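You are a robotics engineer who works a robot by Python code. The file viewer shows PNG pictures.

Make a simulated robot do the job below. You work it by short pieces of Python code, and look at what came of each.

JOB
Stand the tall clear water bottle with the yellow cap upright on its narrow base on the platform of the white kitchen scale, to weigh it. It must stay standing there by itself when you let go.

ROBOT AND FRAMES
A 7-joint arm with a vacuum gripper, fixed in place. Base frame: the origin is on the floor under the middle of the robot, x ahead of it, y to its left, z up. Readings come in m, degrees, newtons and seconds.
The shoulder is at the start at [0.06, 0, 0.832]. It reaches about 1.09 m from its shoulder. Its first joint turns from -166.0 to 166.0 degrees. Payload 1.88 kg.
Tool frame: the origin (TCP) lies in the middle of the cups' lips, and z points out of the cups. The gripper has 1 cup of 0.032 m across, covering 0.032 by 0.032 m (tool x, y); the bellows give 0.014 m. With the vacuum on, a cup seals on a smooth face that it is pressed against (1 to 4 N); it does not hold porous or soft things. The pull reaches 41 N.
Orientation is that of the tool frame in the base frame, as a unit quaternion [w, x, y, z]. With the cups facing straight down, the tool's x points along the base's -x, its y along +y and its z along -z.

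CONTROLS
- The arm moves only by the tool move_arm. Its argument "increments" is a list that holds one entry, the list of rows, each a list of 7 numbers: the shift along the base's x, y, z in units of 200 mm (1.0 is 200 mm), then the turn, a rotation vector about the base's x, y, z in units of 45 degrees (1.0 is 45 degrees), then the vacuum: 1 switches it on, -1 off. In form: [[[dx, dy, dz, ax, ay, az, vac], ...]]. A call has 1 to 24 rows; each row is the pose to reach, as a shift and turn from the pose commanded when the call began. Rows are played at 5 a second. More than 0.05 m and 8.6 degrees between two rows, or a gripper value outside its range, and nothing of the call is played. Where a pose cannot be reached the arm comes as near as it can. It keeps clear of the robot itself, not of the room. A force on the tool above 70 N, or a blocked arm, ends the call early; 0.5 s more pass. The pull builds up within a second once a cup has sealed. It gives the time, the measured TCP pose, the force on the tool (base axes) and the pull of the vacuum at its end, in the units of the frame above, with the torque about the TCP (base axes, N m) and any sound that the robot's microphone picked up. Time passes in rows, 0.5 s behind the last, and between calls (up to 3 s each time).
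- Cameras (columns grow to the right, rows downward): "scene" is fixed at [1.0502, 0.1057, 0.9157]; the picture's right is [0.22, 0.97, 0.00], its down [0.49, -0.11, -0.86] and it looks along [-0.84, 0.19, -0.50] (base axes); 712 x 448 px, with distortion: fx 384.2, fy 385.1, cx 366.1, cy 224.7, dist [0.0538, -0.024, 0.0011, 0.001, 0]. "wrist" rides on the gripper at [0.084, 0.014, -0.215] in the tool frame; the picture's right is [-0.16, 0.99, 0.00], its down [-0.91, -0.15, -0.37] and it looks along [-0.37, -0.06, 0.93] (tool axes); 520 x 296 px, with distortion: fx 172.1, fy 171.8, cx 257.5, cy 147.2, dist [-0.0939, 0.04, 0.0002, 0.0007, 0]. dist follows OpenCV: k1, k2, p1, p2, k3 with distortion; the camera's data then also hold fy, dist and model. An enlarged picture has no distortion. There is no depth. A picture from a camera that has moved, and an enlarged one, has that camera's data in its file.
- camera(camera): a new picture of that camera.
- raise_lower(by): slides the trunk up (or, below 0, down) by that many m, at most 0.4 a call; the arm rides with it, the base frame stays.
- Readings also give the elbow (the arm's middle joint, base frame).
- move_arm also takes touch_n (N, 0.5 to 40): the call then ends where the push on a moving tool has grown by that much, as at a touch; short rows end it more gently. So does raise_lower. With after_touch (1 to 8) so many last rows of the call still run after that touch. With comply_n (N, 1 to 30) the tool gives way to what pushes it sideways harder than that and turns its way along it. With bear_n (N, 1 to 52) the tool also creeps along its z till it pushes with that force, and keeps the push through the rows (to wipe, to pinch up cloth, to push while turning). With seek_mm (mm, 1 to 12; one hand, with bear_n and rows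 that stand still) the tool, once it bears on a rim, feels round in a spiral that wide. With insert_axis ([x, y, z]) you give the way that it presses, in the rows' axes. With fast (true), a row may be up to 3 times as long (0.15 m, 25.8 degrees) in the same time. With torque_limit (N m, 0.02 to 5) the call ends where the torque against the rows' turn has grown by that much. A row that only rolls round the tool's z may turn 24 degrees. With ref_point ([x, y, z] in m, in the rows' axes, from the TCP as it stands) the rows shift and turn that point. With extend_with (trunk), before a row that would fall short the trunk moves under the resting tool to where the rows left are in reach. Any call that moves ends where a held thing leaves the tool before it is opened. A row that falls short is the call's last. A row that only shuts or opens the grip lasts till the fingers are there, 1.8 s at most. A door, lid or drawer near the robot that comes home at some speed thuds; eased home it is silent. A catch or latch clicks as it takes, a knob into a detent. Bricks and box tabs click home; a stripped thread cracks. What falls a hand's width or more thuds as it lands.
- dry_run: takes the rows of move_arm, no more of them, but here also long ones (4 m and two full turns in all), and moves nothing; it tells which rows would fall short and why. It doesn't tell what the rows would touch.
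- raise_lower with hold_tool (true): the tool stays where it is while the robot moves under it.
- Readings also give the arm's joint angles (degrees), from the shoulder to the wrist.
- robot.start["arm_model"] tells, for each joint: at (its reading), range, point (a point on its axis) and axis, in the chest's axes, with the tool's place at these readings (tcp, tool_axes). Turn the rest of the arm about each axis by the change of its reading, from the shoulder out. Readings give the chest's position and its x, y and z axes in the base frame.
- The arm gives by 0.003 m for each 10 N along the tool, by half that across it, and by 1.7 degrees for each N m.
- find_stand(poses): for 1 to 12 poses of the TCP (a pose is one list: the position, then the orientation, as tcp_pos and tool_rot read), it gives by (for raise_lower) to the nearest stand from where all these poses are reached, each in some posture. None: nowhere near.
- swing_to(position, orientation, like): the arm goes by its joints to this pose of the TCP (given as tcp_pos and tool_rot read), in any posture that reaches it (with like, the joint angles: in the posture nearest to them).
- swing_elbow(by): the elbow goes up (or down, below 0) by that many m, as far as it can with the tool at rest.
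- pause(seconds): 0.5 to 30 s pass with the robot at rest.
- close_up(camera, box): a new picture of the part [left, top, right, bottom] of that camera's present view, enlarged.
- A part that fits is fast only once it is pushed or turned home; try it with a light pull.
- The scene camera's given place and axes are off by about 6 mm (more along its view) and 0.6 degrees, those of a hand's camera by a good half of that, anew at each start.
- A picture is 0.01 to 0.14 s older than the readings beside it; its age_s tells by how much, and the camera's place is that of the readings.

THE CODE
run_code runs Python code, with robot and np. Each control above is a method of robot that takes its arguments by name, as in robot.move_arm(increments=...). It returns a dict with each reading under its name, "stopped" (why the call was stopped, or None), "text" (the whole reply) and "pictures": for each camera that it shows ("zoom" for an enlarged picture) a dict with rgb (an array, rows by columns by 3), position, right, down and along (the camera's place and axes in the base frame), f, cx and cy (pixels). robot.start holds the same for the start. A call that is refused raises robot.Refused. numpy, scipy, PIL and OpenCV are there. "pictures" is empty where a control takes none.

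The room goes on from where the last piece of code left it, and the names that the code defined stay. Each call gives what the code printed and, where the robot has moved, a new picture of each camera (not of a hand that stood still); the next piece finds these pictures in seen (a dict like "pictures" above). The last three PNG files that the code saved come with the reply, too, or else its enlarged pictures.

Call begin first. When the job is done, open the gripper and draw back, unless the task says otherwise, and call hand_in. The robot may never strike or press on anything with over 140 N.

Request:
begin()

```text
The code runs in /workdir/runs/start0.
clock: 0.0
tcp_pos: [0.5417, 0.1557, 0.8125]
tool_rot: [0.0, 0.0, 1.0, 0.0]
ft_force: [-0.1, 1.1, 0.0]
ft_torque: [0.01, 0.06, 0.0]
pull: 0.1
joint angles: [-16.8, 10.1, 16.3, 82.6, -24.5, 85.9, -8.3]
elbow: [0.2119, 0.044, 1.1847]
trunk travel left (down, up): [-0.275, 0.315]
chest position: [-0.0219, 0.0002, 0.8362]
chest axes: [[0.9997, 0.0004, 0.0258], [-0.0004, 1.0, -0.0006], [-0.0258, 0.0006, 0.9997]]
at 0 s; pictures: scene, wrist
```

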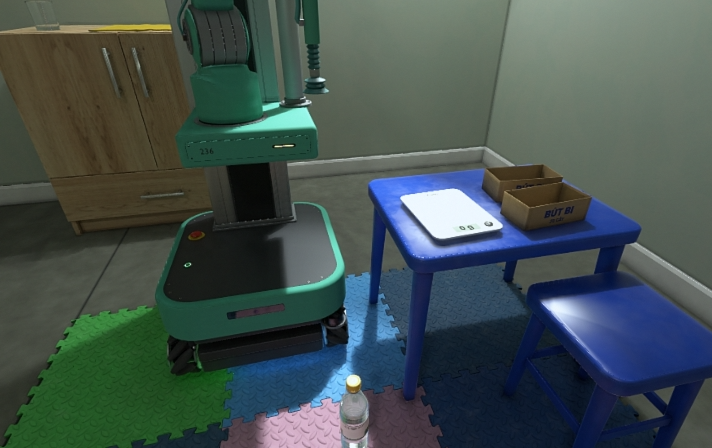

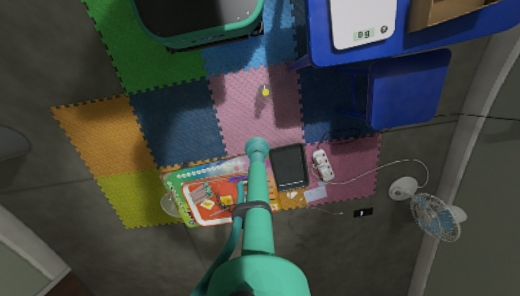

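```python
import pprint
s=robot.start
pprint.pprint({k:v for k,v in s.items() if k not in('pictures','text')})
for c,p in s['pictures'].items():
    print(c,{k:v for k,v in p.items() if k!='rgb'})
from PIL import Image
z1=robot.close_up(camera='scene',box=[300,360,420,448])['pictures']['zoom']
z2=robot.close_up(camera='scene',box=[380,160,530,260])['pictures']['zoom']
z3=robot.close_up(camera='wrist',box=[230,65,300,125])['pictures']['zoom']
for z in (z1,z2,z3): print({k:(v if k!='rgb' else v.shape) for k,v in z.items()})
```

```text
{'arm_model': {'at': [-16.81, 10.12, 16.29, 82.63, -24.51, 85.88, -8.31],
               'axis': [[-0.0258, 0.0006, -0.9997],
                        [-0.2891, 0.9573, 0.008],
                        [-0.2891, 0.9573, 0.008],
                        [-0.2891, 0.9573, 0.008],
                        [0.8962, 0.2735, -0.3492],
                        [0.0996, 0.8574, -0.5049],
                        [-0.0502, 0.0011, -0.9987]],
               'point': [[0.0768, -0.0004, -0.1793],
                         [0.0813, -0.0005, -0.0063],
                         [0.1197, 0.0094, 0.1879],
                         [0.2421, 0.0451, 0.3448],
                         [0.3651, 0.0823, 0.3391],
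                         [0.5982, 0.1534, 0.2483],
                         [0.5946, 0.1535, 0.1784]],
               'range': [[-164.0, 164.0],
                         [-84.0, 118.0],
                         [-26.0, 95.0],
                         [2.0, 147.0],
                         [-164.0, 164.0],
                         [-164.0, 164.0],
                         [-172.0, 172.0]],
               'slides': [False, False, False, False, False, False, False],
               'tcp': [0.5828, 0.1537, -0.0573],
               'tool_axes': [[-0.9987, -0.0003, 0.0502],
                             [-0.0003, 1.0, 0.0011],
                             [-0.0502, 0.0011, -0.9987]]},
 'chest axes': [[0.9997, 0.0004, 0.0258],
                [-0.0004, 1.0, -0.0006],
                [-0.0258, 0.0006, 0.9997]],
 'chest position': [-0.0219, 0.0002, 0.8362],
 'clock': 0.0,
 'elbow': [0.2119, 0.044, 1.1847],
 'ft_force': [-0.1, 1.1, 0.0],
 'ft_torque': [0.01, 0.06, 0.0],
 'joint angles': [-16.8, 10.1, 16.3, 82.6, -24.5, 85.9, -8.3],
 'pull': 0.1,
 'stopped': None,
 'tcp_pos': [0.5417, 0.1557, 0.8125],
 'tool_rot': [0.0, 0.0, 1.0, 0.0],
 'trunk travel left (down, up)': [-0.275, 0.315]}
scene {'position': array([1.0502, 0.1057, 0.9157]), 'right': array([0.2229, 0.9748, 0.    ]), 'down': array([ 0.4892, -0.1119, -0.865 ]), 'along': array([-0.8432,  0.1928, -0.5018]), 'f': 384.2, 'cx': 366.1, 'cy': 224.7, 'fy': 385.1, 'dist': array([ 0.0538, -0.024 ,  0.0011,  0.001 ,  0.    ]), 'model': 'radial', 'age_s': 0.063}
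wrist {'position': array([0.4593, 0.1697, 1.0265]), 'right': array([1.638e-01, 9.865e-01, 2.000e-04]), 'down': array([ 0.9137, -0.1517,  0.377 ]), 'along': array([ 0.3719, -0.0616, -0.9262]), 'f': 172.1, 'cx': 257.5, 'cy': 147.2, 'fy': 171.8, 'dist': array([-0.0939,  0.04  ,  0.0002,  0.0007,  0.    ]), 'model': 'radial', 'age_s': 0.02}
{'position': array([1.0502, 0.1057, 0.9157]), 'right': array([0.2229, 0.9748, 0.    ]), 'down': array([ 0.4892, -0.1119, -0.865 ]), 'along': array([-0.8432,  0.1928, -0.5018]), 'f': 2023.9, 'cx': 388.0, 'cy': -705.0, 'age_s': 0.063, 'rgb': (449, 712, 3)}
{'position': array([1.0502, 0.1057, 0.9157]), 'right': array([0.2229, 0.9748, 0.    ]), 'down': array([ 0.4892, -0.1119, -0.865 ]), 'along': array([-0.8432,  0.1928, -0.5018]), 'f': 1730.8, 'cx': -40.8, 'cy': 290.3, 'age_s': 0.063, 'rgb': (449, 712, 3)}
{'position': array([0.4593, 0.1697, 1.0265]), 'right': array([1.638e-01, 9.865e-01, 2.000e-04]), 'down': array([ 0.9137, -0.1517,  0.377 ]), 'along': array([ 0.3719, -0.0616, -0.9262]), 'f': 817.6, 'cx': 223.2, 'cy': 400.9, 'age_s': 0.02, 'rgb': (295, 520, 3)}
at 0 s; pictures: 002_zoom.png, 003_zoom.png, 004_zoom.png
```

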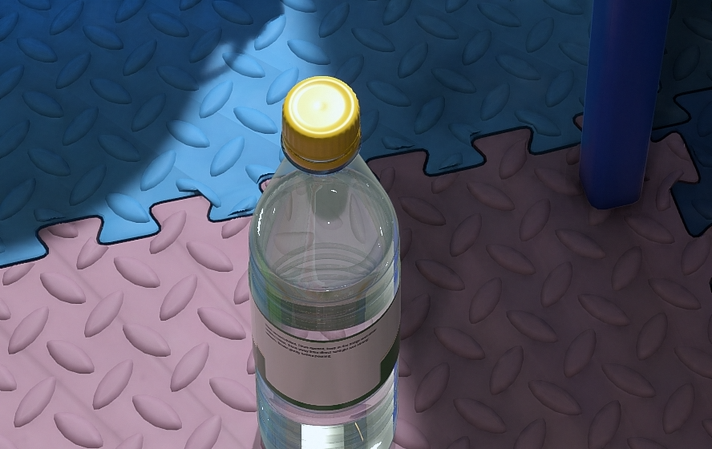

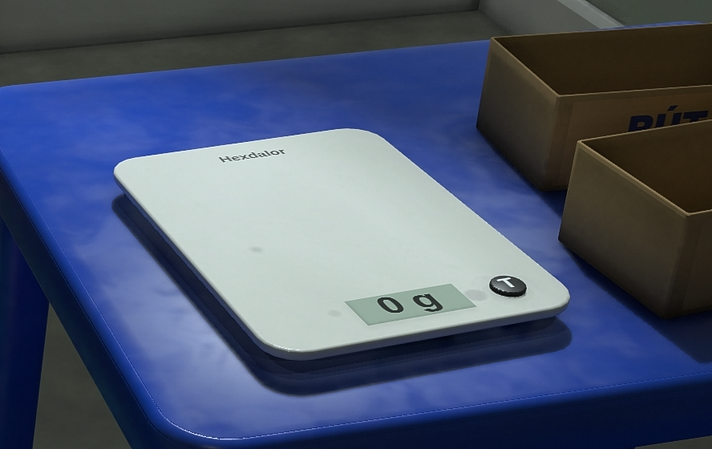

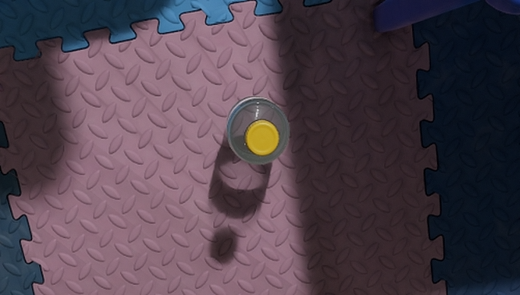

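```python
import cv2
def ray(p,u,v):
    if 'dist' in p and p.get('dist') is not None:
        K=np.array([[p['f'],0,p['cx']],[0,p.get('fy',p['f']),p['cy']],[0,0,1.]])
        x,y=cv2.undistortPoints(np.array([[[u,v]]],float),K,np.array(p['dist'],float))[0,0]
    else:
        x=(u-p['cx'])/p['f'];y=(v-p['cy'])/p['f']
    d=np.array(p['along'])+x*np.array(p['right'])+y*np.array(p['down'])
    return np.array(p['position']),d/np.linalg.norm(d)
def tri(*rs):
    A=np.zeros((3,3));b=np.zeros(3)
    for o,d in rs:
        M=np.eye(3)-np.outer(d,d);A+=M;b+=M@o
    x=np.linalg.solve(A,b)
    return x,[np.linalg.norm(np.cross(x-o,d)) for o,d in rs]
def onz(r,z):
    o,d=r;return o+d*(z-o[2])/d[2]
def proj(p,X):
    v=np.array(X)-p['position'];c=np.array([v@p['right'],v@p['down'],v@p['along']])
    if p.get('dist') is not None:
        K=np.array([[p['f'],0,p['cx']],[0,p.get('fy',p['f']),p['cy']],[0,0,1.]])
        return cv2.projectPoints(c[None],np.zeros(3),np.zeros(3),K,np.array(p['dist'],float))[0][0,0]
    return np.array([p['cx']+p['f']*c[0]/c[2],p['cy']+p['f']*c[1]/c[2]])
cap,e=tri(ray(z1,321,105),ray(z3,262.5,137));print(cap,e)
print('cap d',76/z1['f']*((cap-z1['position'])@z1['along']), 32/z3['f']*((cap-z3['position'])@z3['along']))
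print('body d',150/z1['f']*((cap-[0,0,.11]-z1['position'])@z1['along']))
z4=robot.close_up(camera='wrist',box=[300,0,440,80])['pictures']['zoom']
```

```text
[0.52364974 0.19737867 0.23394775] [np.float64(0.0013798222050868066), np.float64(0.0013798222050867889)]
cap d 0.030182431938994937 0.02960033503641791
body d 0.06366155234552218
at 0 s; pictures: 005_zoom.png
```

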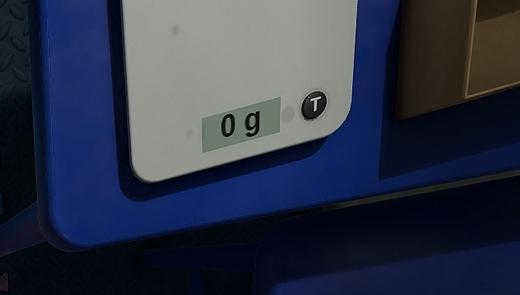

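```python
for n,a,b in [('T',(508,284),(315,103)),('dispBL',(367,325),(203,153)),('dispBR',(476,306),(280,131)),('dispTL',(345,301),(202,118)),('dispTR',(452,284),(280,97)),('spot',(257,249),(175,30))]:
    print(n,*tri(ray(z2,*a),ray(z4,*b)))
Q=[0,0,1,0]
print(robot.find_stand(poses=[[0.524,0.197,0.23]+Q,[0.524,0.197,0.5]+Q])['text'])
print(robot.find_stand(poses=[[0.524,0.197,0.23]+Q,[0.524,0.197,0.8]+Q,[0.3,0.48,0.8]+Q,[0.3,0.48,0.7]+Q])['text'])
```

```text
T [0.38468352 0.53721722 0.48701728] [np.float64(0.00021912831817431992), np.float64(0.00021912831817431653)]
dispBL [0.40416427 0.45360706 0.48628123] [np.float64(0.00024490358496395904), np.float64(0.00024490358496406605)]
dispBR [0.3989387  0.51292704 0.4858768 ] [np.float64(1.9834909638438406e-06), np.float64(1.983490964063274e-06)]
dispTL [0.38016006 0.45243704 0.4857383 ] [np.float64(0.00028258294417143014), np.float64(0.0002825829441714326)]
dispTR [0.3760707  0.51138837 0.4854138 ] [np.float64(0.00039957222769878594), np.float64(0.0003995722276988351)]
spot [0.32062971 0.42982003 0.48566216] [np.float64(0.0004047037063530353), np.float64(0.0004047037063531387)]
by: 0.0
by: 0.0
at 0 s; pictures: scene, wrist
```

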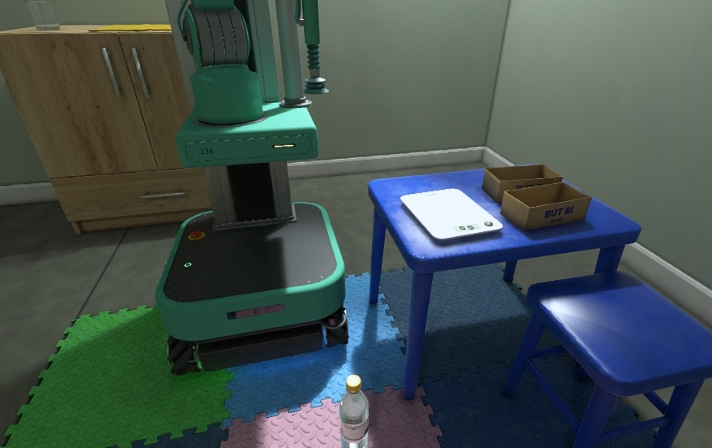

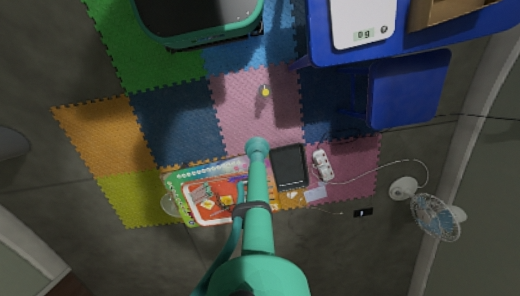

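```python
cs=np.array([onz(ray(z2,*a),0.486) for a in [(108,163),(366,124),(578,301),(280,358)]]);print(cs,cs.mean(0))
from scipy.spatial.transform import Rotation as R
state={'r':robot.start}
def rot(r):
    q=r['tool_rot'];return R.from_quat([q[1],q[2],q[3],q[0]])
def show(r):
    print({k:r.get(k) for k in('clock','tcp_pos','tool_rot','ft_force','ft_torque','pull','joint angles','elbow','stopped','trunk travel left (down, up)')})
def rows(d,rv=(0,0,0),vac=-1,step=0.03,n=None,ease=False):
    d=np.array(d,float);rv=np.array(rv,float)
    if n is None:n=max(1,int(np.ceil(max(np.linalg.norm(d)/step,np.linalg.norm(rv)/7))))
    t=np.arange(1,n+1)/n
    if ease:t=(1-np.cos(np.pi*t))/2
    return [list(d*a/0.2)+list(rv*a/45)+[vac] for a in t]
p0=np.array(robot.start['tcp_pos'])
print(robot.dry_run(increments=[rows(np.array([0.524,0.197,0.22])-p0)])['text'])
```

```text
[[0.20682516 0.38502355 0.486     ]
 [0.19035117 0.54974372 0.486     ]
 [0.40585111 0.56376183 0.486     ]
 [0.42225653 0.40180183 0.486     ]] [0.30632099 0.47508273 0.486     ]
every row is in reach
at 0 s; pictures: scene, wrist
```

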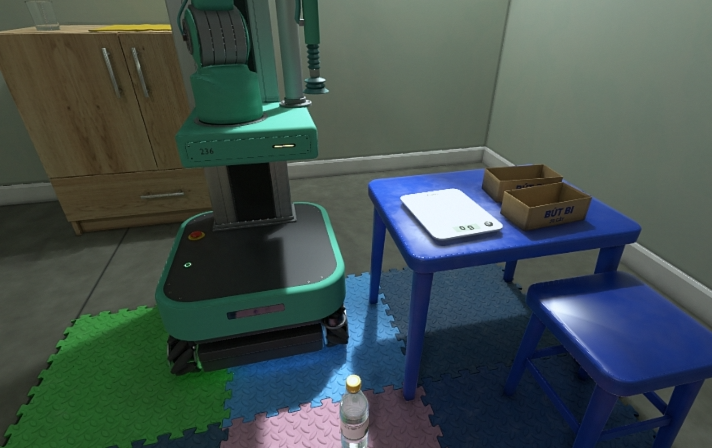

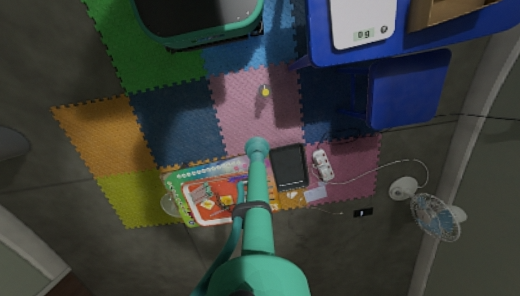

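```python
cmd=p0.copy()
def go(t,vac=-1,step=0.03,n=None,ease=False,**k):
    global cmd
    t=np.array(t,float)
    r=robot.move_arm(increments=[rows(t-cmd,vac=vac,step=step,n=n,ease=ease)],**k)
    cmd=t.copy() if not r['stopped'] else np.array(r['tcp_pos'])
    state['r']=r;show(r);return r
r=go([0.524,0.197,0.34],n=22,ease=True)
def zoom_at(cam,X,h,pics=None):
    p=robot.camera(camera=cam)['pictures'][cam]
    u,v=proj(p,X);H,W=p['rgb'].shape[:2];w=h*W/H
    l=min(max(u-w/2,0),W-w);t=min(max(v-h/2,0),H-h)
    return robot.close_up(camera=cam,box=[int(l),int(t),int(l+w),int(t+h)])['pictures']['zoom']
za=zoom_at('wrist',[0.524,0.197,0.28],70)
zb=zoom_at('scene',[0.524,0.197,0.29],90)
```

```text
{'clock': 5.6, 'tcp_pos': [0.5265, 0.1952, 0.337], 'tool_rot': [0.0, 0.0, 1.0, 0.0], 'ft_force': [0.3, -0.3, 0.5], 'ft_torque': [0.0, 0.01, -0.01], 'pull': 0.0, 'joint angles': [-22.0, 42.0, 41.4, 73.7, -5.8, 27.9, 13.7], 'elbow': [0.3712, 0.1225, 0.9639], 'stopped': None, 'trunk travel left (down, up)': [-0.275, 0.315]}
at 6 s; pictures: scene, wrist, 013_zoom.png, 015_zoom.png
```

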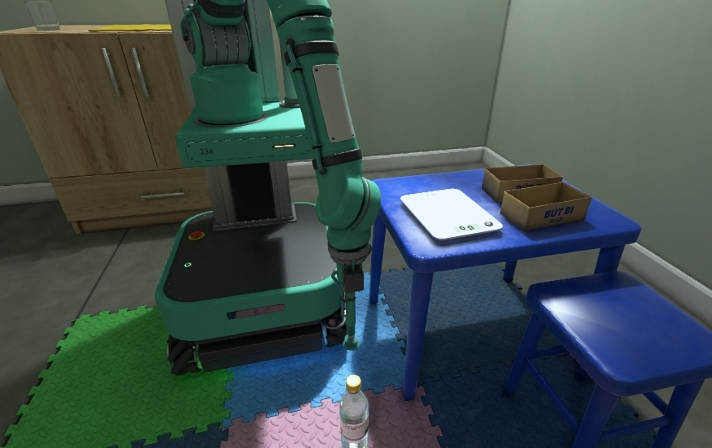

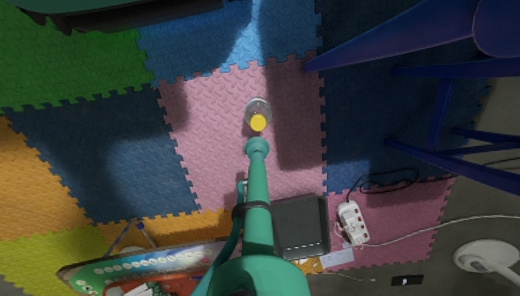

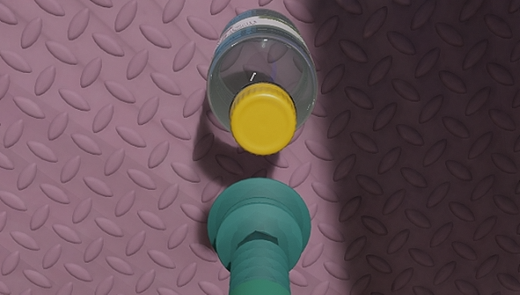

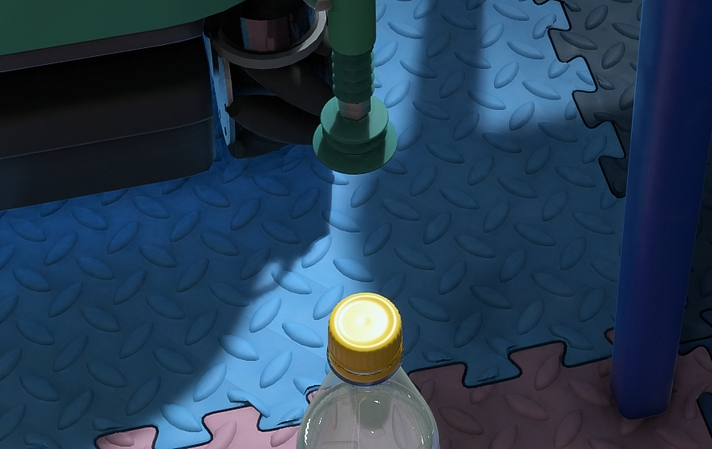

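```python
r=robot.pause(seconds=0.5);show(r)
tcp=np.array(r['tcp_pos'])
print('tcp in za',proj(za,tcp),'zb',proj(zb,tcp))
print(za['position'],za['f'],zb['f'])
print('cap',*tri(ray(za,263.5,123),ray(zb,365,321)))
print('cup',*tri(ray(za,259,225),ray(zb,355.5,146)))
from PIL import ImageDraw
def save(p,name,k=2,box=None):
    im=Image.fromarray(p['rgb'])
    if box: im=im.crop(box)
    im.resize((im.width*k,im.height*k),Image.LANCZOS).save(name)
save(za,'a.png',4,(170,50,350,295));save(zb,'b.png',3,(260,70,460,400))
```

```text
{'clock': 6.1, 'tcp_pos': [0.5267, 0.195, 0.3366], 'tool_rot': [0.0, 0.0, 1.0, 0.0], 'ft_force': [0.9, 0.0, 0.3], 'ft_torque': [-0.04, -0.02, 0.0], 'pull': 0.0, 'joint angles': [-22.0, 42.1, 41.4, 73.6, -5.8, 27.9, 13.7], 'elbow': [0.373, 0.124, 0.9612], 'stopped': None, 'trunk travel left (down, up)': [-0.275, 0.315]}
tcp in za [258.1446664  212.67030099] zb [352.42821431 153.33399383]
[0.4432 0.2097 0.5516] 711.3 1923.0
cap [0.52376592 0.19821384 0.23355897] [np.float64(0.0005924308119767188), np.float64(0.0005924308119768298)]
cup [0.52867669 0.1954375  0.34255788] [np.float64(0.0004897764645170174), np.float64(0.0004897764645170292)]
at 6 s; pictures: scene, wrist, a.png, b.png
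```

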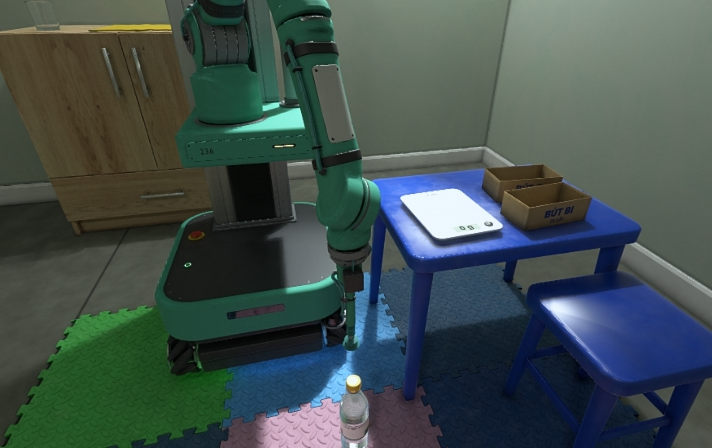

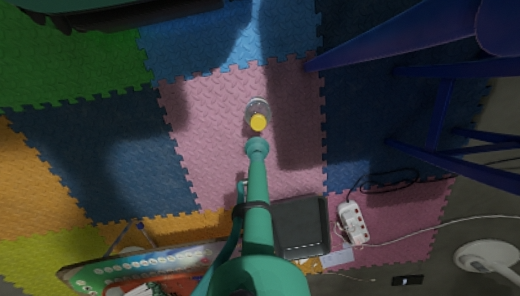

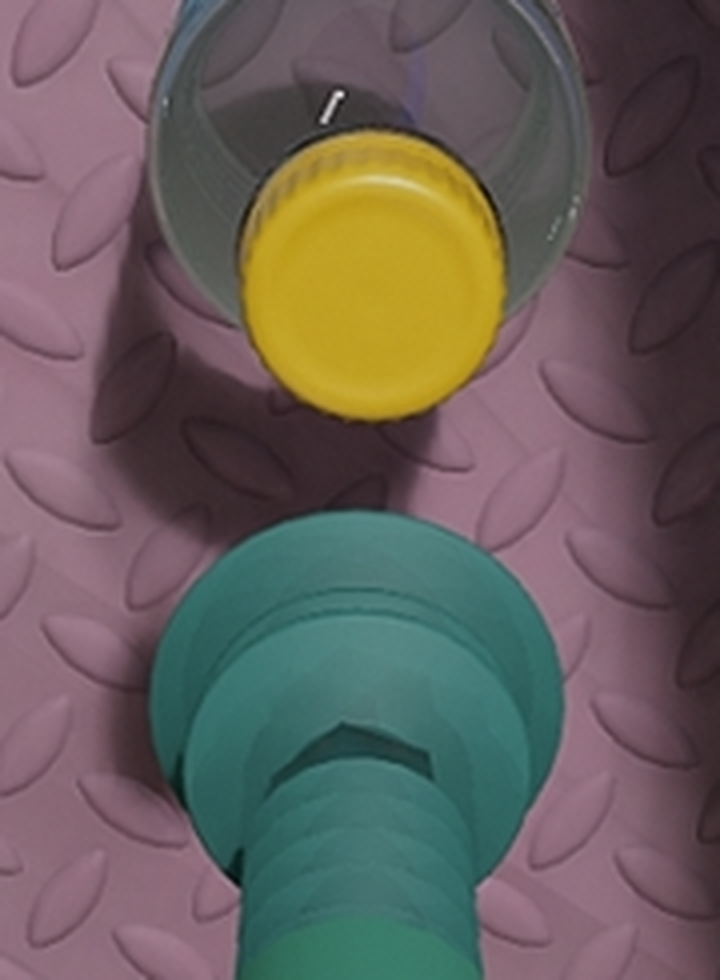

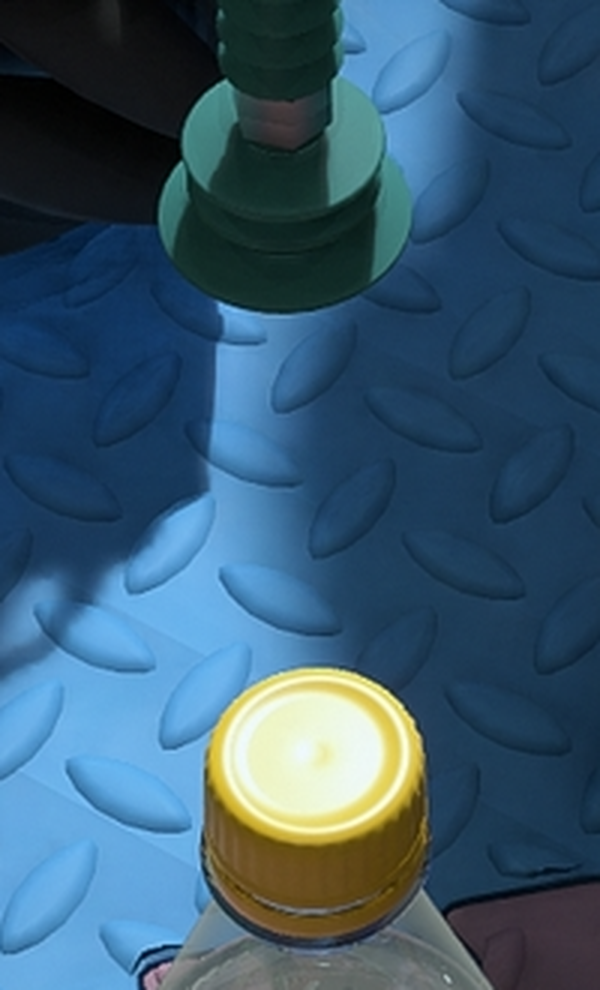

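```python
capm,_=tri(ray(za,263.2,124.5),ray(zb,365,320.7));cupm,e=tri(ray(za,259.2,225.7),ray(zb,355,142.7))
print(capm,cupm,e,'cap est',capm-cupm+tcp)
tgt=capm-cupm+tcp
r=go(cmd+(np.array([tgt[0],tgt[1],0.265])-tcp),n=10,ease=True)
r=robot.pause(seconds=1);show(r);tcp=np.array(r['tcp_pos'])
za=zoom_at('wrist',[0.524,0.197,0.25],50)
zb=zoom_at('scene',[0.524,0.197,0.25],75)
print('tcp in za',proj(za,tcp),'zb',proj(zb,tcp))
save(za,'a.png',3);save(zb,'b.png',3,(240,70,480,400))
```

```text
[0.52423942 0.1980635  0.23437563] [0.52832115 0.19545101 0.34398499] [np.float64(0.00037814714390735837), np.float64(0.00037814714390729337)] cap est [0.52261827 0.19761249 0.22699064]
{'clock': 8.5, 'tcp_pos': [0.5241, 0.199, 0.2659], 'tool_rot': [0.0, 0.0, 1.0, 0.0], 'ft_force': [-0.5, 0.0, -0.2], 'ft_torque': [0.01, 0.0, -0.02], 'pull': 0.2, 'joint angles': [-22.5, 51.7, 42.0, 66.9, -4.5, 23.8, 15.0], 'elbow': [0.3817, 0.1333, 0.9024], 'stopped': None, 'trunk travel left (down, up)': [-0.275, 0.315]}
{'clock': 9.5, 'tcp_pos': [0.524, 0.1989, 0.266], 'tool_rot': [0.0, 0.0, 1.0, 0.0], 'ft_force': [0.2, 0.4, -0.1], 'ft_torque': [-0.03, 0.02, 0.0], 'pull': 0.0, 'joint angles': [-22.5, 51.7, 42.1, 66.9, -4.5, 23.8, 15.0], 'elbow': [0.3835, 0.1338, 0.9021], 'stopped': None, 'trunk travel left (down, up)': [-0.275, 0.315]}
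tcp in za [272.4344551  173.43563044] zb [365.6503411  197.79572425]
at 9 s; pictures: scene, wrist, a.png, b.png
```

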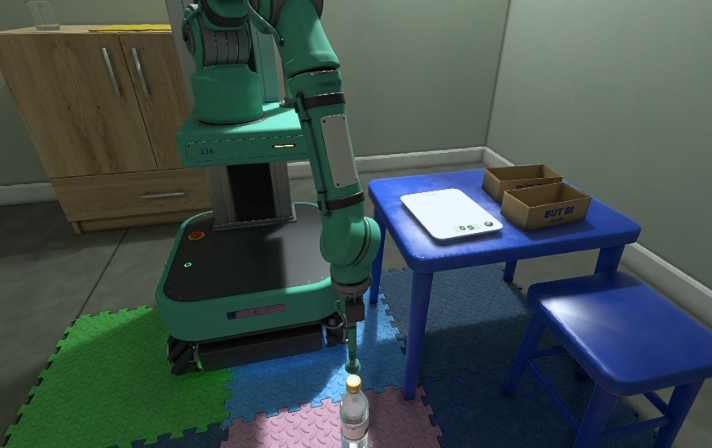

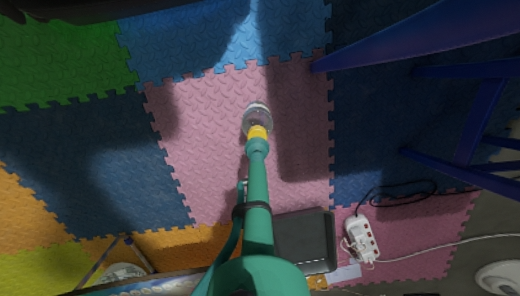

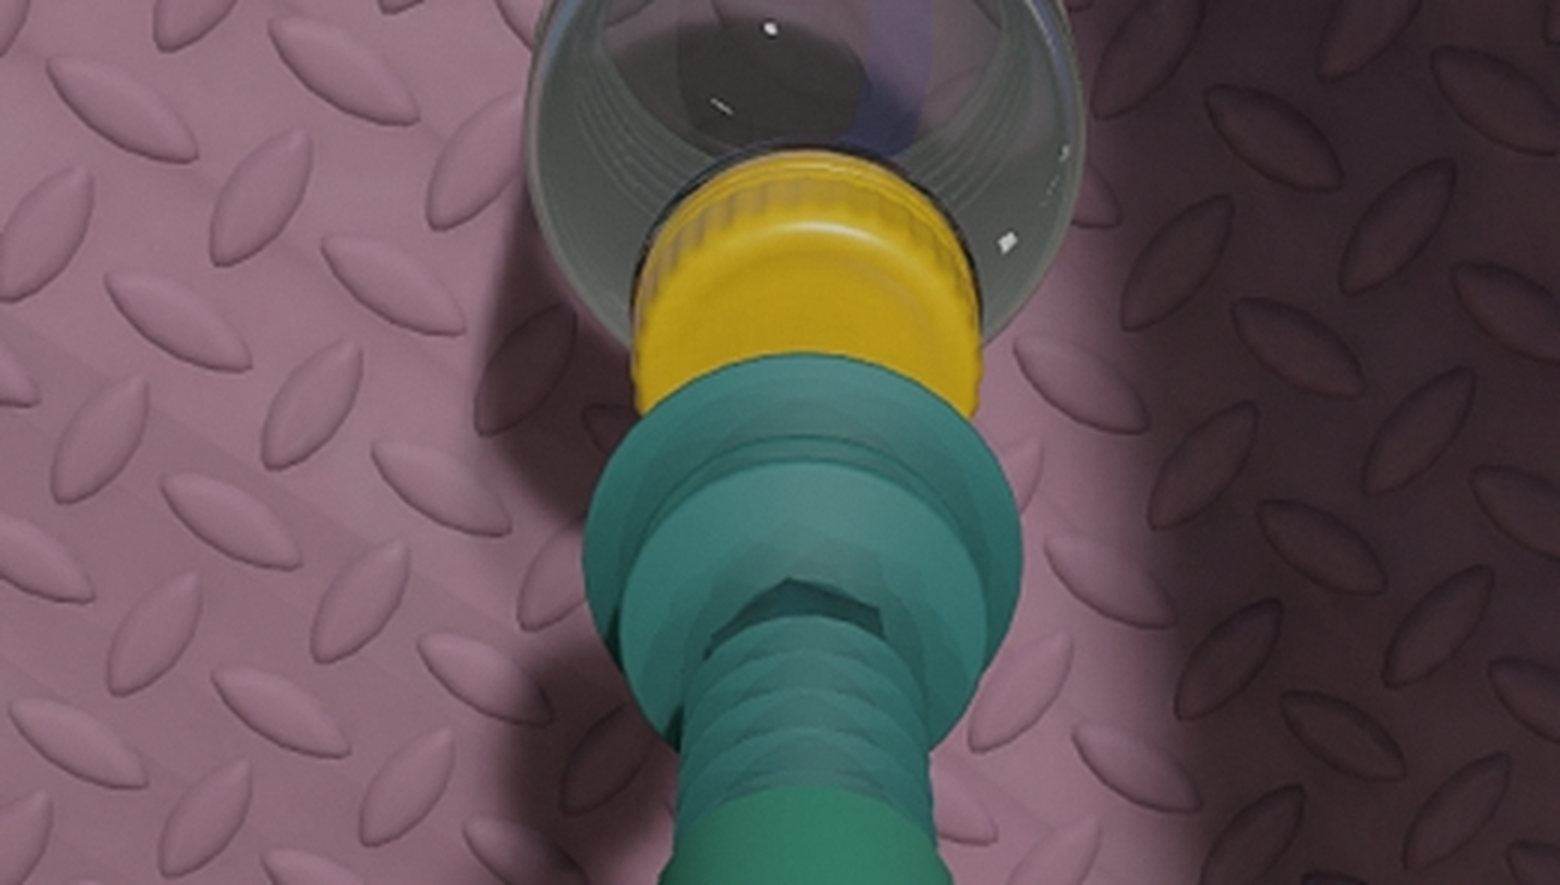

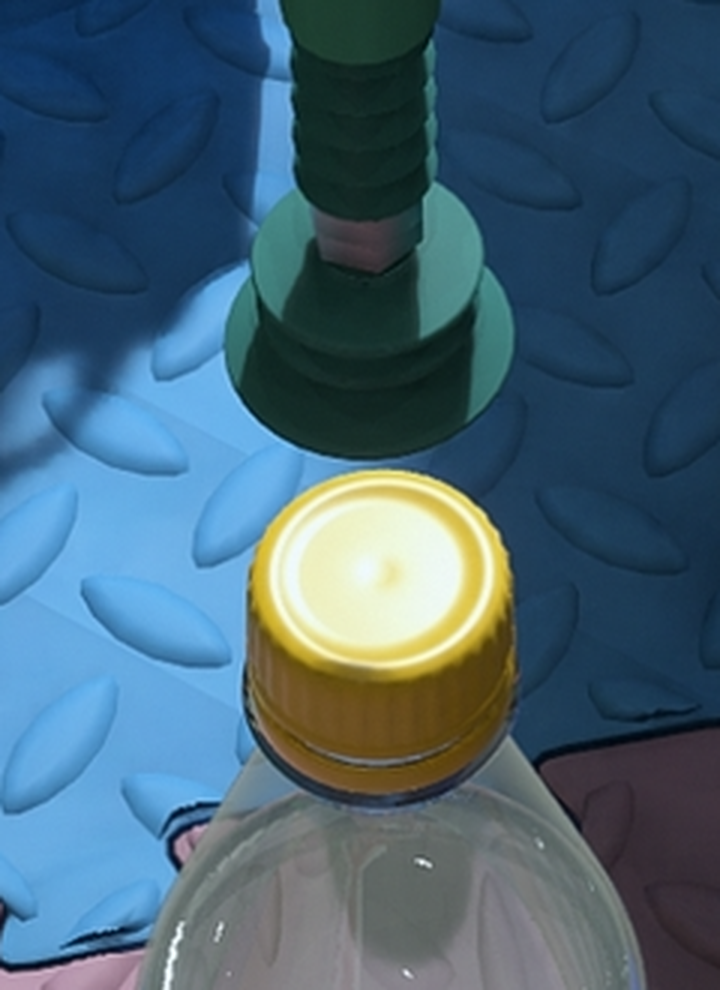

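```python
capm,e1=tri(ray(za,807/3,375/3),ray(zb,240+381/3,70+571/3));cupm,e=tri(ray(za,802/3,556/3),ray(zb,240+369.5/3,70+347/3))
print(capm,e1,cupm,e,'d',capm-cupm,'cap est',capm-cupm+tcp)
print(r['text']); print(za['position'],za['right'],za['down'],za['along'],za['f'],za['cx'],za['cy'])
```

```text
[0.52348316 0.19856387 0.23332294] [np.float64(0.0003319800874180081), np.float64(0.00033198008741791156)] [0.52412778 0.19790728 0.27244113] [np.float64(0.0001999417094423158), np.float64(0.00019994170944221117)] d [-0.00064462  0.0006566  -0.03911819] cap est [0.52335538 0.1995566  0.22688181]
clock: 9.5
tcp_pos: [0.524, 0.1989, 0.266]
tool_rot: [0.0, 0.0, 1.0, 0.0]
ft_force: [0.2, 0.4, -0.1]
mean force: [-0.1, 0.06, -0.31]
ft_torque: [-0.03, 0.02, 0.0]
pull: 0.0
joint angles: [-22.5, 51.7, 42.1, 66.9, -4.5, 23.8, 15.0]
elbow: [0.3835, 0.1338, 0.9021]
trunk travel left (down, up): [-0.275, 0.315]
chest position: [-0.0217, 0.0004, 0.8363]
chest axes: [[0.9997, 0.0, 0.0254], [0.0, 1.0, -0.0008], [-0.0254, 0.0008, 0.9997]]
[0.4392 0.2121 0.4804] [1.651e-01 9.863e-01 9.000e-04] [ 0.9139 -0.1533  0.3759] [ 0.3709 -0.0612 -0.9267] 1006.1 269.0 178.1
at 9 s; pictures: none, as the robot has not moved
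```

```python
r=go(cmd+(np.array([0.5234,0.1992,0.238])-tcp),n=6,ease=True)
r=robot.pause(seconds=1);show(r);tcp=np.array(r['tcp_pos'])
za=zoom_at('wrist',[0.524,0.197,0.235],50)
zb=zoom_at('scene',[0.524,0.197,0.24],75)
save(za,'a.png',2);save(zb,'b.png',3,(240,70,480,400))
```

```text
{'clock': 11.1, 'tcp_pos': [0.5216, 0.198, 0.2389], 'tool_rot': [0.0, 0.0, 1.0, 0.0], 'ft_force': [-0.3, -0.4, -0.4], 'ft_torque': [0.03, 0.01, 0.0], 'pull': 0.1, 'joint angles': [-22.6, 56.0, 41.8, 63.8, -4.1, 22.7, 15.3], 'elbow': [0.3883, 0.1384, 0.8763], 'stopped': None, 'trunk travel left (down, up)': [-0.275, 0.315]}
{'clock': 12.1, 'tcp_pos': [0.5215, 0.1979, 0.2389], 'tool_rot': [0.0, 0.0, 1.0, 0.0], 'ft_force': [0.7, 0.3, -0.5], 'ft_torque': [0.0, 0.02, 0.0], 'pull': 0.1, 'joint angles': [-22.6, 56.0, 41.8, 63.8, -4.1, 22.7, 15.3], 'elbow': [0.3883, 0.1384, 0.8763], 'stopped': None, 'trunk travel left (down, up)': [-0.275, 0.315]}
at 12 s; pictures: scene, wrist, a.png, b.png
```

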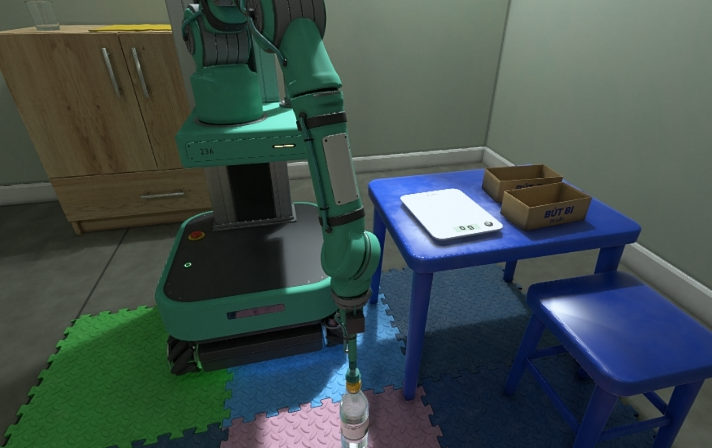

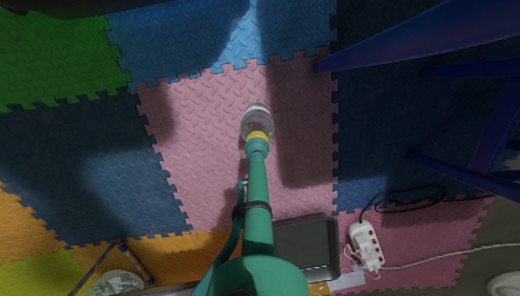

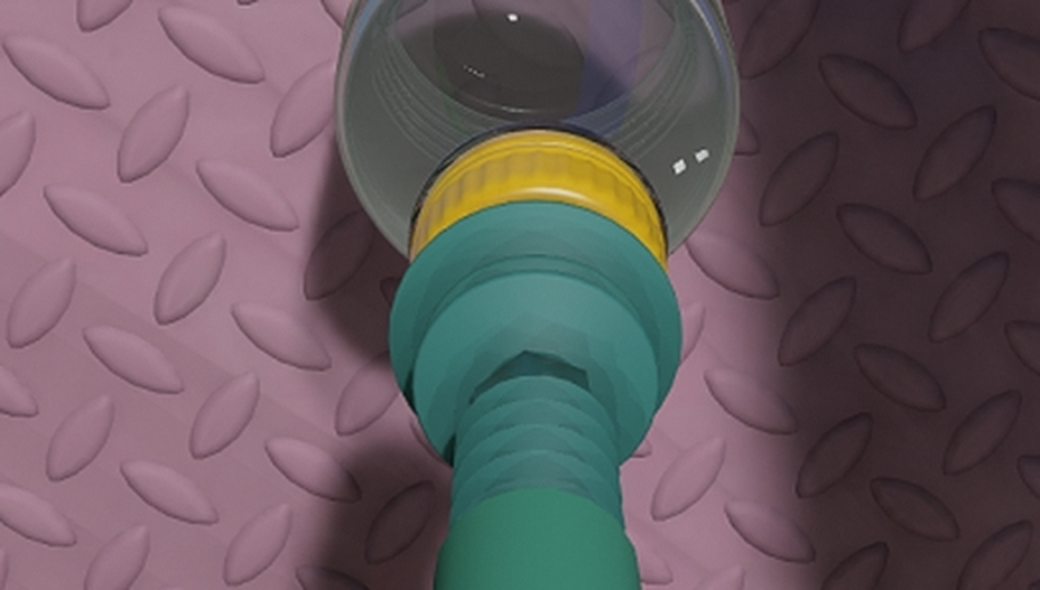

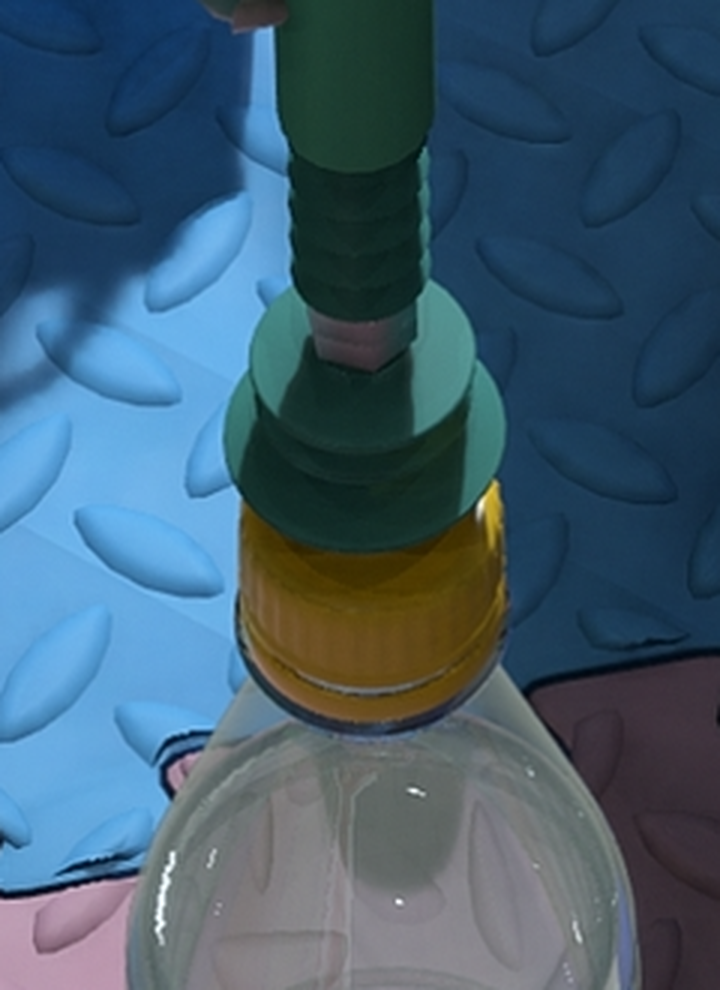

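```python
r=go(cmd+np.array([0.0,0.0005,-0.022]),vac=1,n=16,touch_n=3.0)
print(r['text'])
r=robot.pause(seconds=1.5);print(r['text'])
zb=zoom_at('scene',[0.524,0.197,0.22],75)
```

```text
{'clock': 13.9, 'tcp_pos': [0.5204, 0.1982, 0.2286], 'tool_rot': [0.001, 0.0, 1.0, 0.0], 'ft_force': [-0.8, -0.4, 0.8], 'ft_torque': [0.02, -0.02, 0.02], 'pull': 40.6, 'joint angles': [-22.7, 57.5, 41.7, 62.7, -4.0, 22.3, 15.5], 'elbow': [0.3891, 0.1379, 0.8668], 'stopped': "stopped in row 7: the force on the tool changed by as much as was asked; the commanded pose now lies on the row's line, as far along as the tool got", 'trunk travel left (down, up)': [-0.275, 0.315]}
clock: 13.9
tcp_pos: [0.5204, 0.1982, 0.2286]
tool_rot: [0.001, 0.0, 1.0, 0.0]
ft_force: [-0.8, -0.4, 0.8]
ft_torque: [0.02, -0.02, 0.02]
pull: 40.6
joint angles: [-22.7, 57.5, 41.7, 62.7, -4.0, 22.3, 15.5]
elbow: [0.3891, 0.1379, 0.8668]
joints allow a turn about the tool's z of: [150.0, -190.0]
trunk travel left (down, up): [-0.275, 0.315]
chest position: [-0.0224, 0.0001, 0.8363]
chest axes: [[0.9997, 0.0, 0.0263], [0.0, 1.0, -0.0005], [-0.0263, 0.0005, 0.9997]]
stopped in row 7: the force on the tool changed by as much as was asked; the commanded pose now lies on the row's line, as far along as the tool got
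clock: 15.4
tcp_pos: [0.5208, 0.1983, 0.2287]
tool_rot: [0.001, 0.0, 1.0, 0.0]
ft_force: [-1.1, -0.6, -0.1]
mean force: [-0.75, -0.45, -0.26]
ft_torque: [-0.02, -0.03, -0.04]
pull: 41.0
joint angles: [-22.7, 57.5, 41.7, 62.7, -4.0, 22.3, 15.4]
elbow: [0.3891, 0.1379, 0.8668]
trunk travel left (down, up): [-0.275, 0.315]
chest position: [-0.0224, 0.0001, 0.8363]
chest axes: [[0.9997, 0.0, 0.0263], [0.0, 1.0, -0.0005], [-0.0263, 0.0005, 0.9997]]
at 15 s; pictures: scene, wrist, 036_zoom.png
```

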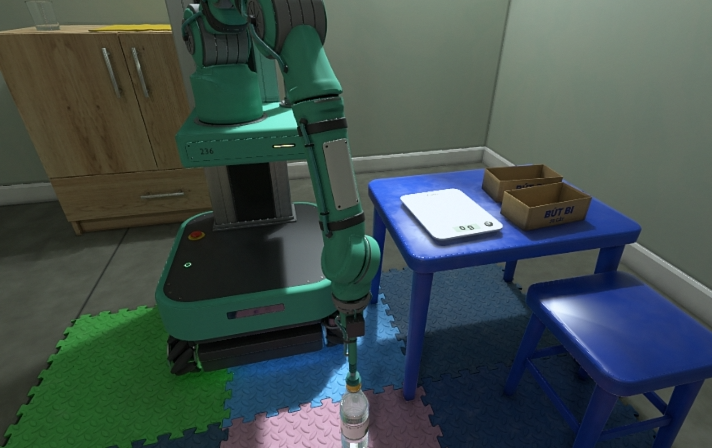

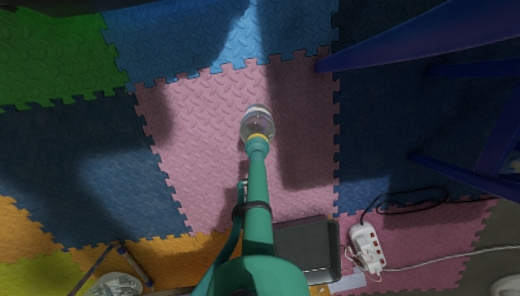

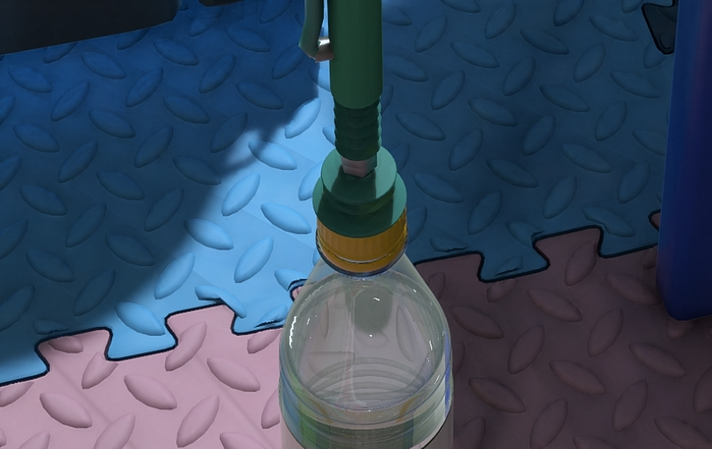

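```python
cmd=np.array(r['tcp_pos'])
r=go(cmd+[0,0,0.03],vac=1,n=12,ease=True)
r=robot.pause(seconds=1.5);print(r['text'])
```

```text
{'clock': 18.0, 'tcp_pos': [0.5223, 0.1973, 0.2613], 'tool_rot': [0.001, 0.0, 1.0, 0.0], 'ft_force': [-1.1, -0.2, -5.2], 'ft_torque': [-0.01, 0.0, 0.01], 'pull': 40.7, 'joint angles': [-22.6, 52.5, 42.1, 66.2, -4.4, 23.4, 15.2], 'elbow': [0.3827, 0.1328, 0.8979], 'stopped': None, 'trunk travel left (down, up)': [-0.275, 0.315]}
clock: 19.5
tcp_pos: [0.5224, 0.1974, 0.2613]
tool_rot: [0.001, 0.0, 1.0, 0.0]
ft_force: [-1.1, -1.0, -5.9]
mean force: [-0.85, -0.36, -5.04]
ft_torque: [0.0, -0.02, 0.02]
pull: 40.1
joint angles: [-22.6, 52.5, 42.1, 66.2, -4.4, 23.5, 15.2]
elbow: [0.3827, 0.1328, 0.8979]
trunk travel left (down, up): [-0.275, 0.315]
chest position: [-0.0224, 0.0001, 0.8363]
chest axes: [[0.9997, 0.0, 0.0263], [0.0, 1.0, -0.0005], [-0.0263, 0.0005, 0.9997]]
at 20 s; pictures: scene, wrist
```

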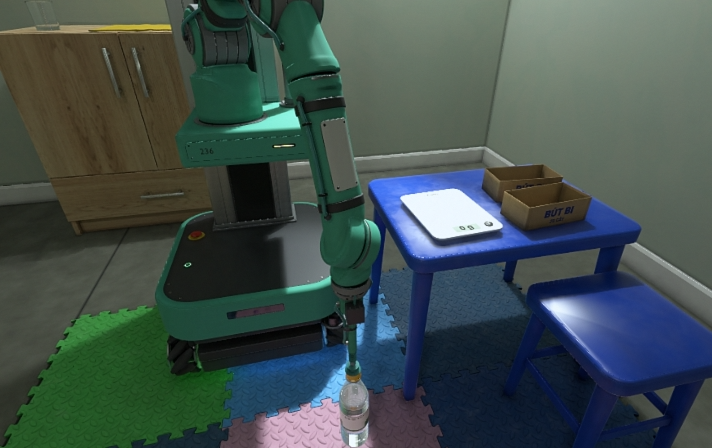

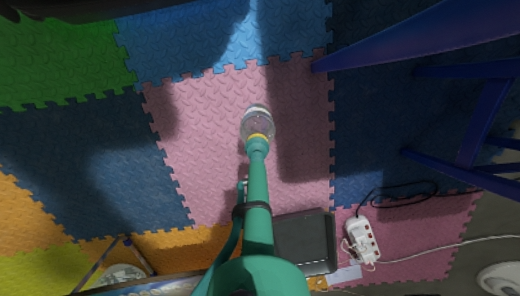

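```python
a=np.array([0.522,0.197,0.78]);b=np.array([0.295,0.474,0.78]);c=np.array([0.295,0.474,0.69])
print(robot.dry_run(increments=[[list((x-cmd)/0.2)+[0,0,0,1] for x in (a,b,c)]])['text'])
r=go([0.522,0.197,0.52],vac=1,n=24,ease=True)
if not r['stopped'] and r['pull']>35:
    r=go(a,vac=1,n=24,ease=True)
```

```text
every row is in reach
{'clock': 25.2, 'tcp_pos': [0.5214, 0.1965, 0.5219], 'tool_rot': [0.003, 0.0, 1.0, 0.0], 'ft_force': [-0.2, -0.8, -5.0], 'ft_torque': [0.01, -0.05, -0.03], 'pull': 40.5, 'joint angles': [-22.2, 21.3, 35.7, 86.1, -10.7, 44.3, 10.1], 'elbow': [0.3003, 0.0957, 1.0925], 'stopped': None, 'trunk travel left (down, up)': [-0.275, 0.315]}
{'clock': 30.5, 'tcp_pos': [0.5237, 0.1969, 0.7813], 'tool_rot': [0.002, 0.0, 1.0, 0.0], 'ft_force': [-1.2, -0.6, -5.7], 'ft_torque': [0.0, -0.05, 0.01], 'pull': 40.3, 'joint angles': [-21.9, 9.2, 19.5, 84.5, -22.4, 80.5, -1.3], 'elbow': [0.2093, 0.059, 1.1837], 'stopped': None, 'trunk travel left (down, up)': [-0.275, 0.315]}
at 30 s; pictures: scene, wrist
```

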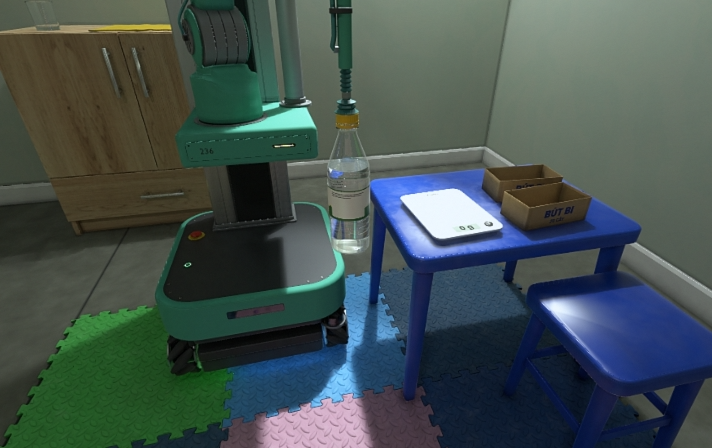

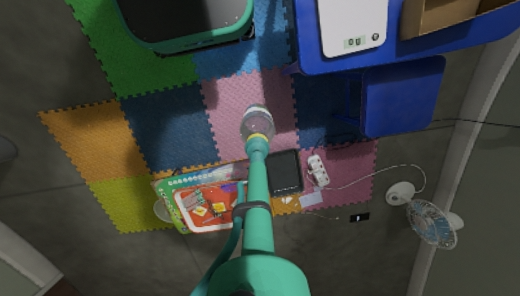

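```python
m=(a+b)/2+[0.02,0.02,0]
r=go(m,vac=1,n=20,ease=True)
if not r['stopped'] and r['pull']>35:
    r=go(b,vac=1,n=20,ease=True)
r=robot.pause(seconds=1.5);print(r['text'])
zb=zoom_at('scene',[0.3,0.474,0.63],190)
za=zoom_at('wrist',[0.3,0.474,0.5],130)
```

```text
{'clock': 34.8, 'tcp_pos': [0.4287, 0.3552, 0.7825], 'tool_rot': [0.003, 0.0, 1.0, 0.0], 'ft_force': [-0.6, -0.5, -4.9], 'ft_torque': [0.03, -0.02, 0.01], 'pull': 40.7, 'joint angles': [-41.8, 9.3, 20.0, 83.2, -22.2, 81.1, 18.3], 'elbow': [0.1853, 0.1088, 1.1796], 'stopped': None, 'trunk travel left (down, up)': [-0.275, 0.315]}
{'clock': 39.0, 'tcp_pos': [0.296, 0.4739, 0.7818], 'tool_rot': [-0.001, 0.0, 1.0, 0.001], 'ft_force': [-1.5, 0.9, -4.5], 'ft_torque': [0.01, -0.07, -0.03], 'pull': 40.5, 'joint angles': [-60.7, 10.5, 20.0, 80.6, -22.0, 82.3, 36.6], 'elbow': [0.1468, 0.1504, 1.1789], 'stopped': None, 'trunk travel left (down, up)': [-0.275, 0.315]}
clock: 40.5
tcp_pos: [0.296, 0.4739, 0.7818]
tool_rot: [-0.001, 0.0, 1.0, 0.001]
ft_force: [-1.4, -0.6, -5.8]
mean force: [-1.27, 0.19, -5.6]
ft_torque: [0.01, -0.01, 0.0]
pull: 41.2
joint angles: [-60.7, 10.5, 20.0, 80.6, -22.0, 82.3, 36.5]
elbow: [0.1468, 0.1504, 1.1789]
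trunk travel left (down, up): [-0.275, 0.315]
chest position: [-0.0222, 0.0002, 0.8359]
chest axes: [[0.9996, 0.0, 0.0267], [0.0, 1.0, -0.0004], [-0.0267, 0.0004, 0.9996]]
at 41 s; pictures: scene, wrist, 049_zoom.png, 051_zoom.png
```

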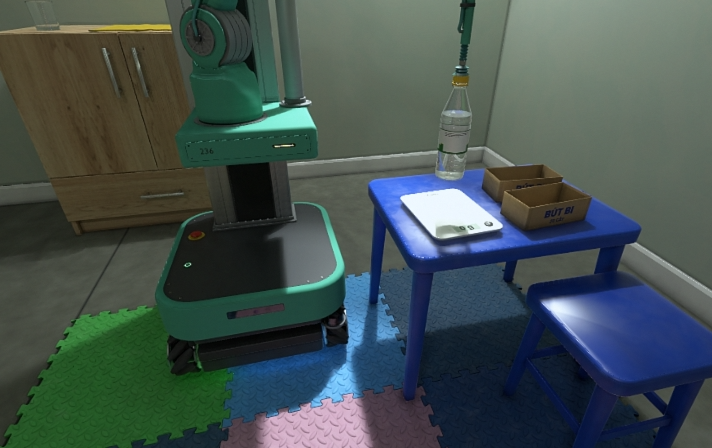

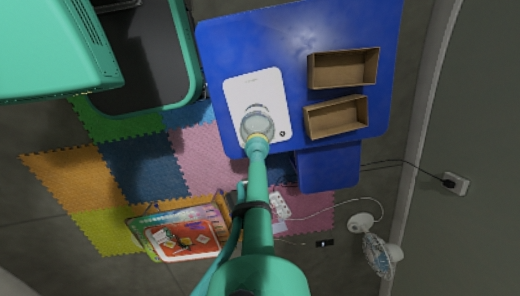

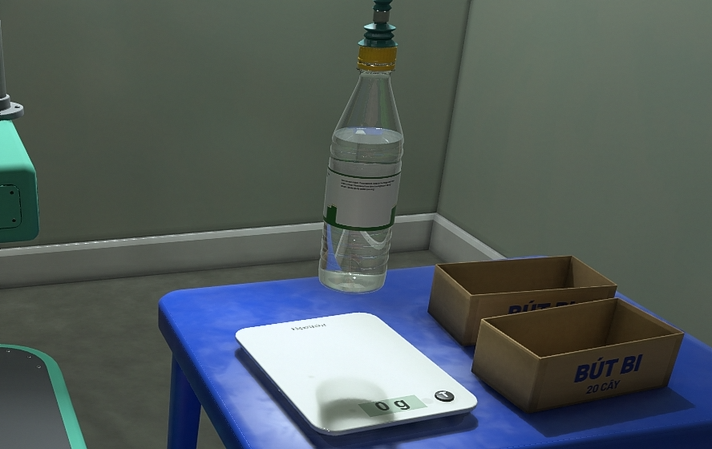

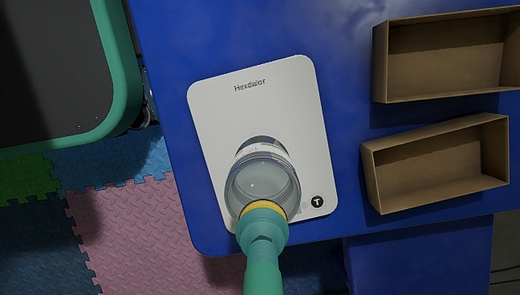

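```python
cs=np.array([onz(ray(za,*a_),0.482) for a_ in [(184,85),(311,51),(341,213),(225,237)]]);print(cs,cs.mean(0))
print('spot',proj(za,[0.296,0.474,0.482]),proj(zb,[0.296,0.474,0.486]),'axis',proj(zb,[0.296,0.474,0.782]),proj(zb,[0.296,0.474,0.564]))
r=go([0.297,0.474,0.73],vac=1,n=12,ease=True,touch_n=3)
r=robot.pause(seconds=1.5);print(r['text'])
zb=zoom_at('scene',[0.3,0.474,0.59],170)
```

```text
[[0.20016018 0.38836171 0.482     ]
 [0.18775118 0.55542571 0.482     ]
 [0.40926626 0.57387543 0.482     ]
 [0.41848742 0.39753287 0.482     ]] [0.30391626 0.47879893 0.482     ]
spot [261.4877277  147.70584528] [343.29926325 360.02632957] axis [379.73957241  49.1215989 ] [351.71273129 288.2435408 ]
{'clock': 43.6, 'tcp_pos': [0.2981, 0.4749, 0.7325], 'tool_rot': [-0.001, 0.0, 1.0, 0.001], 'ft_force': [-2.3, 0.0, -5.9], 'ft_torque': [0.0, 0.0, 0.0], 'pull': 40.2, 'joint angles': [-60.7, 11.4, 23.5, 82.4, -19.2, 74.6, 39.0], 'elbow': [0.1508, 0.1602, 1.1672], 'stopped': None, 'trunk travel left (down, up)': [-0.275, 0.315]}
clock: 45.1
tcp_pos: [0.2982, 0.4749, 0.7326]
tool_rot: [-0.001, 0.0, 1.0, 0.001]
ft_force: [-2.2, -0.7, -5.2]
mean force: [-1.46, 0.1, -5.46]
ft_torque: [0.04, -0.05, -0.01]
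pull: 40.8
joint angles: [-60.7, 11.4, 23.5, 82.4, -19.2, 74.6, 39.0]
elbow: [0.1508, 0.1602, 1.1672]
trunk travel left (down, up): [-0.275, 0.315]
chest position: [-0.0221, 0.0002, 0.8359]
chest axes: [[0.9996, 0.0, 0.0267], [0.0, 1.0, -0.0004], [-0.0267, 0.0004, 0.9996]]
at 45 s; pictures: scene, wrist, 056_zoom.png
```

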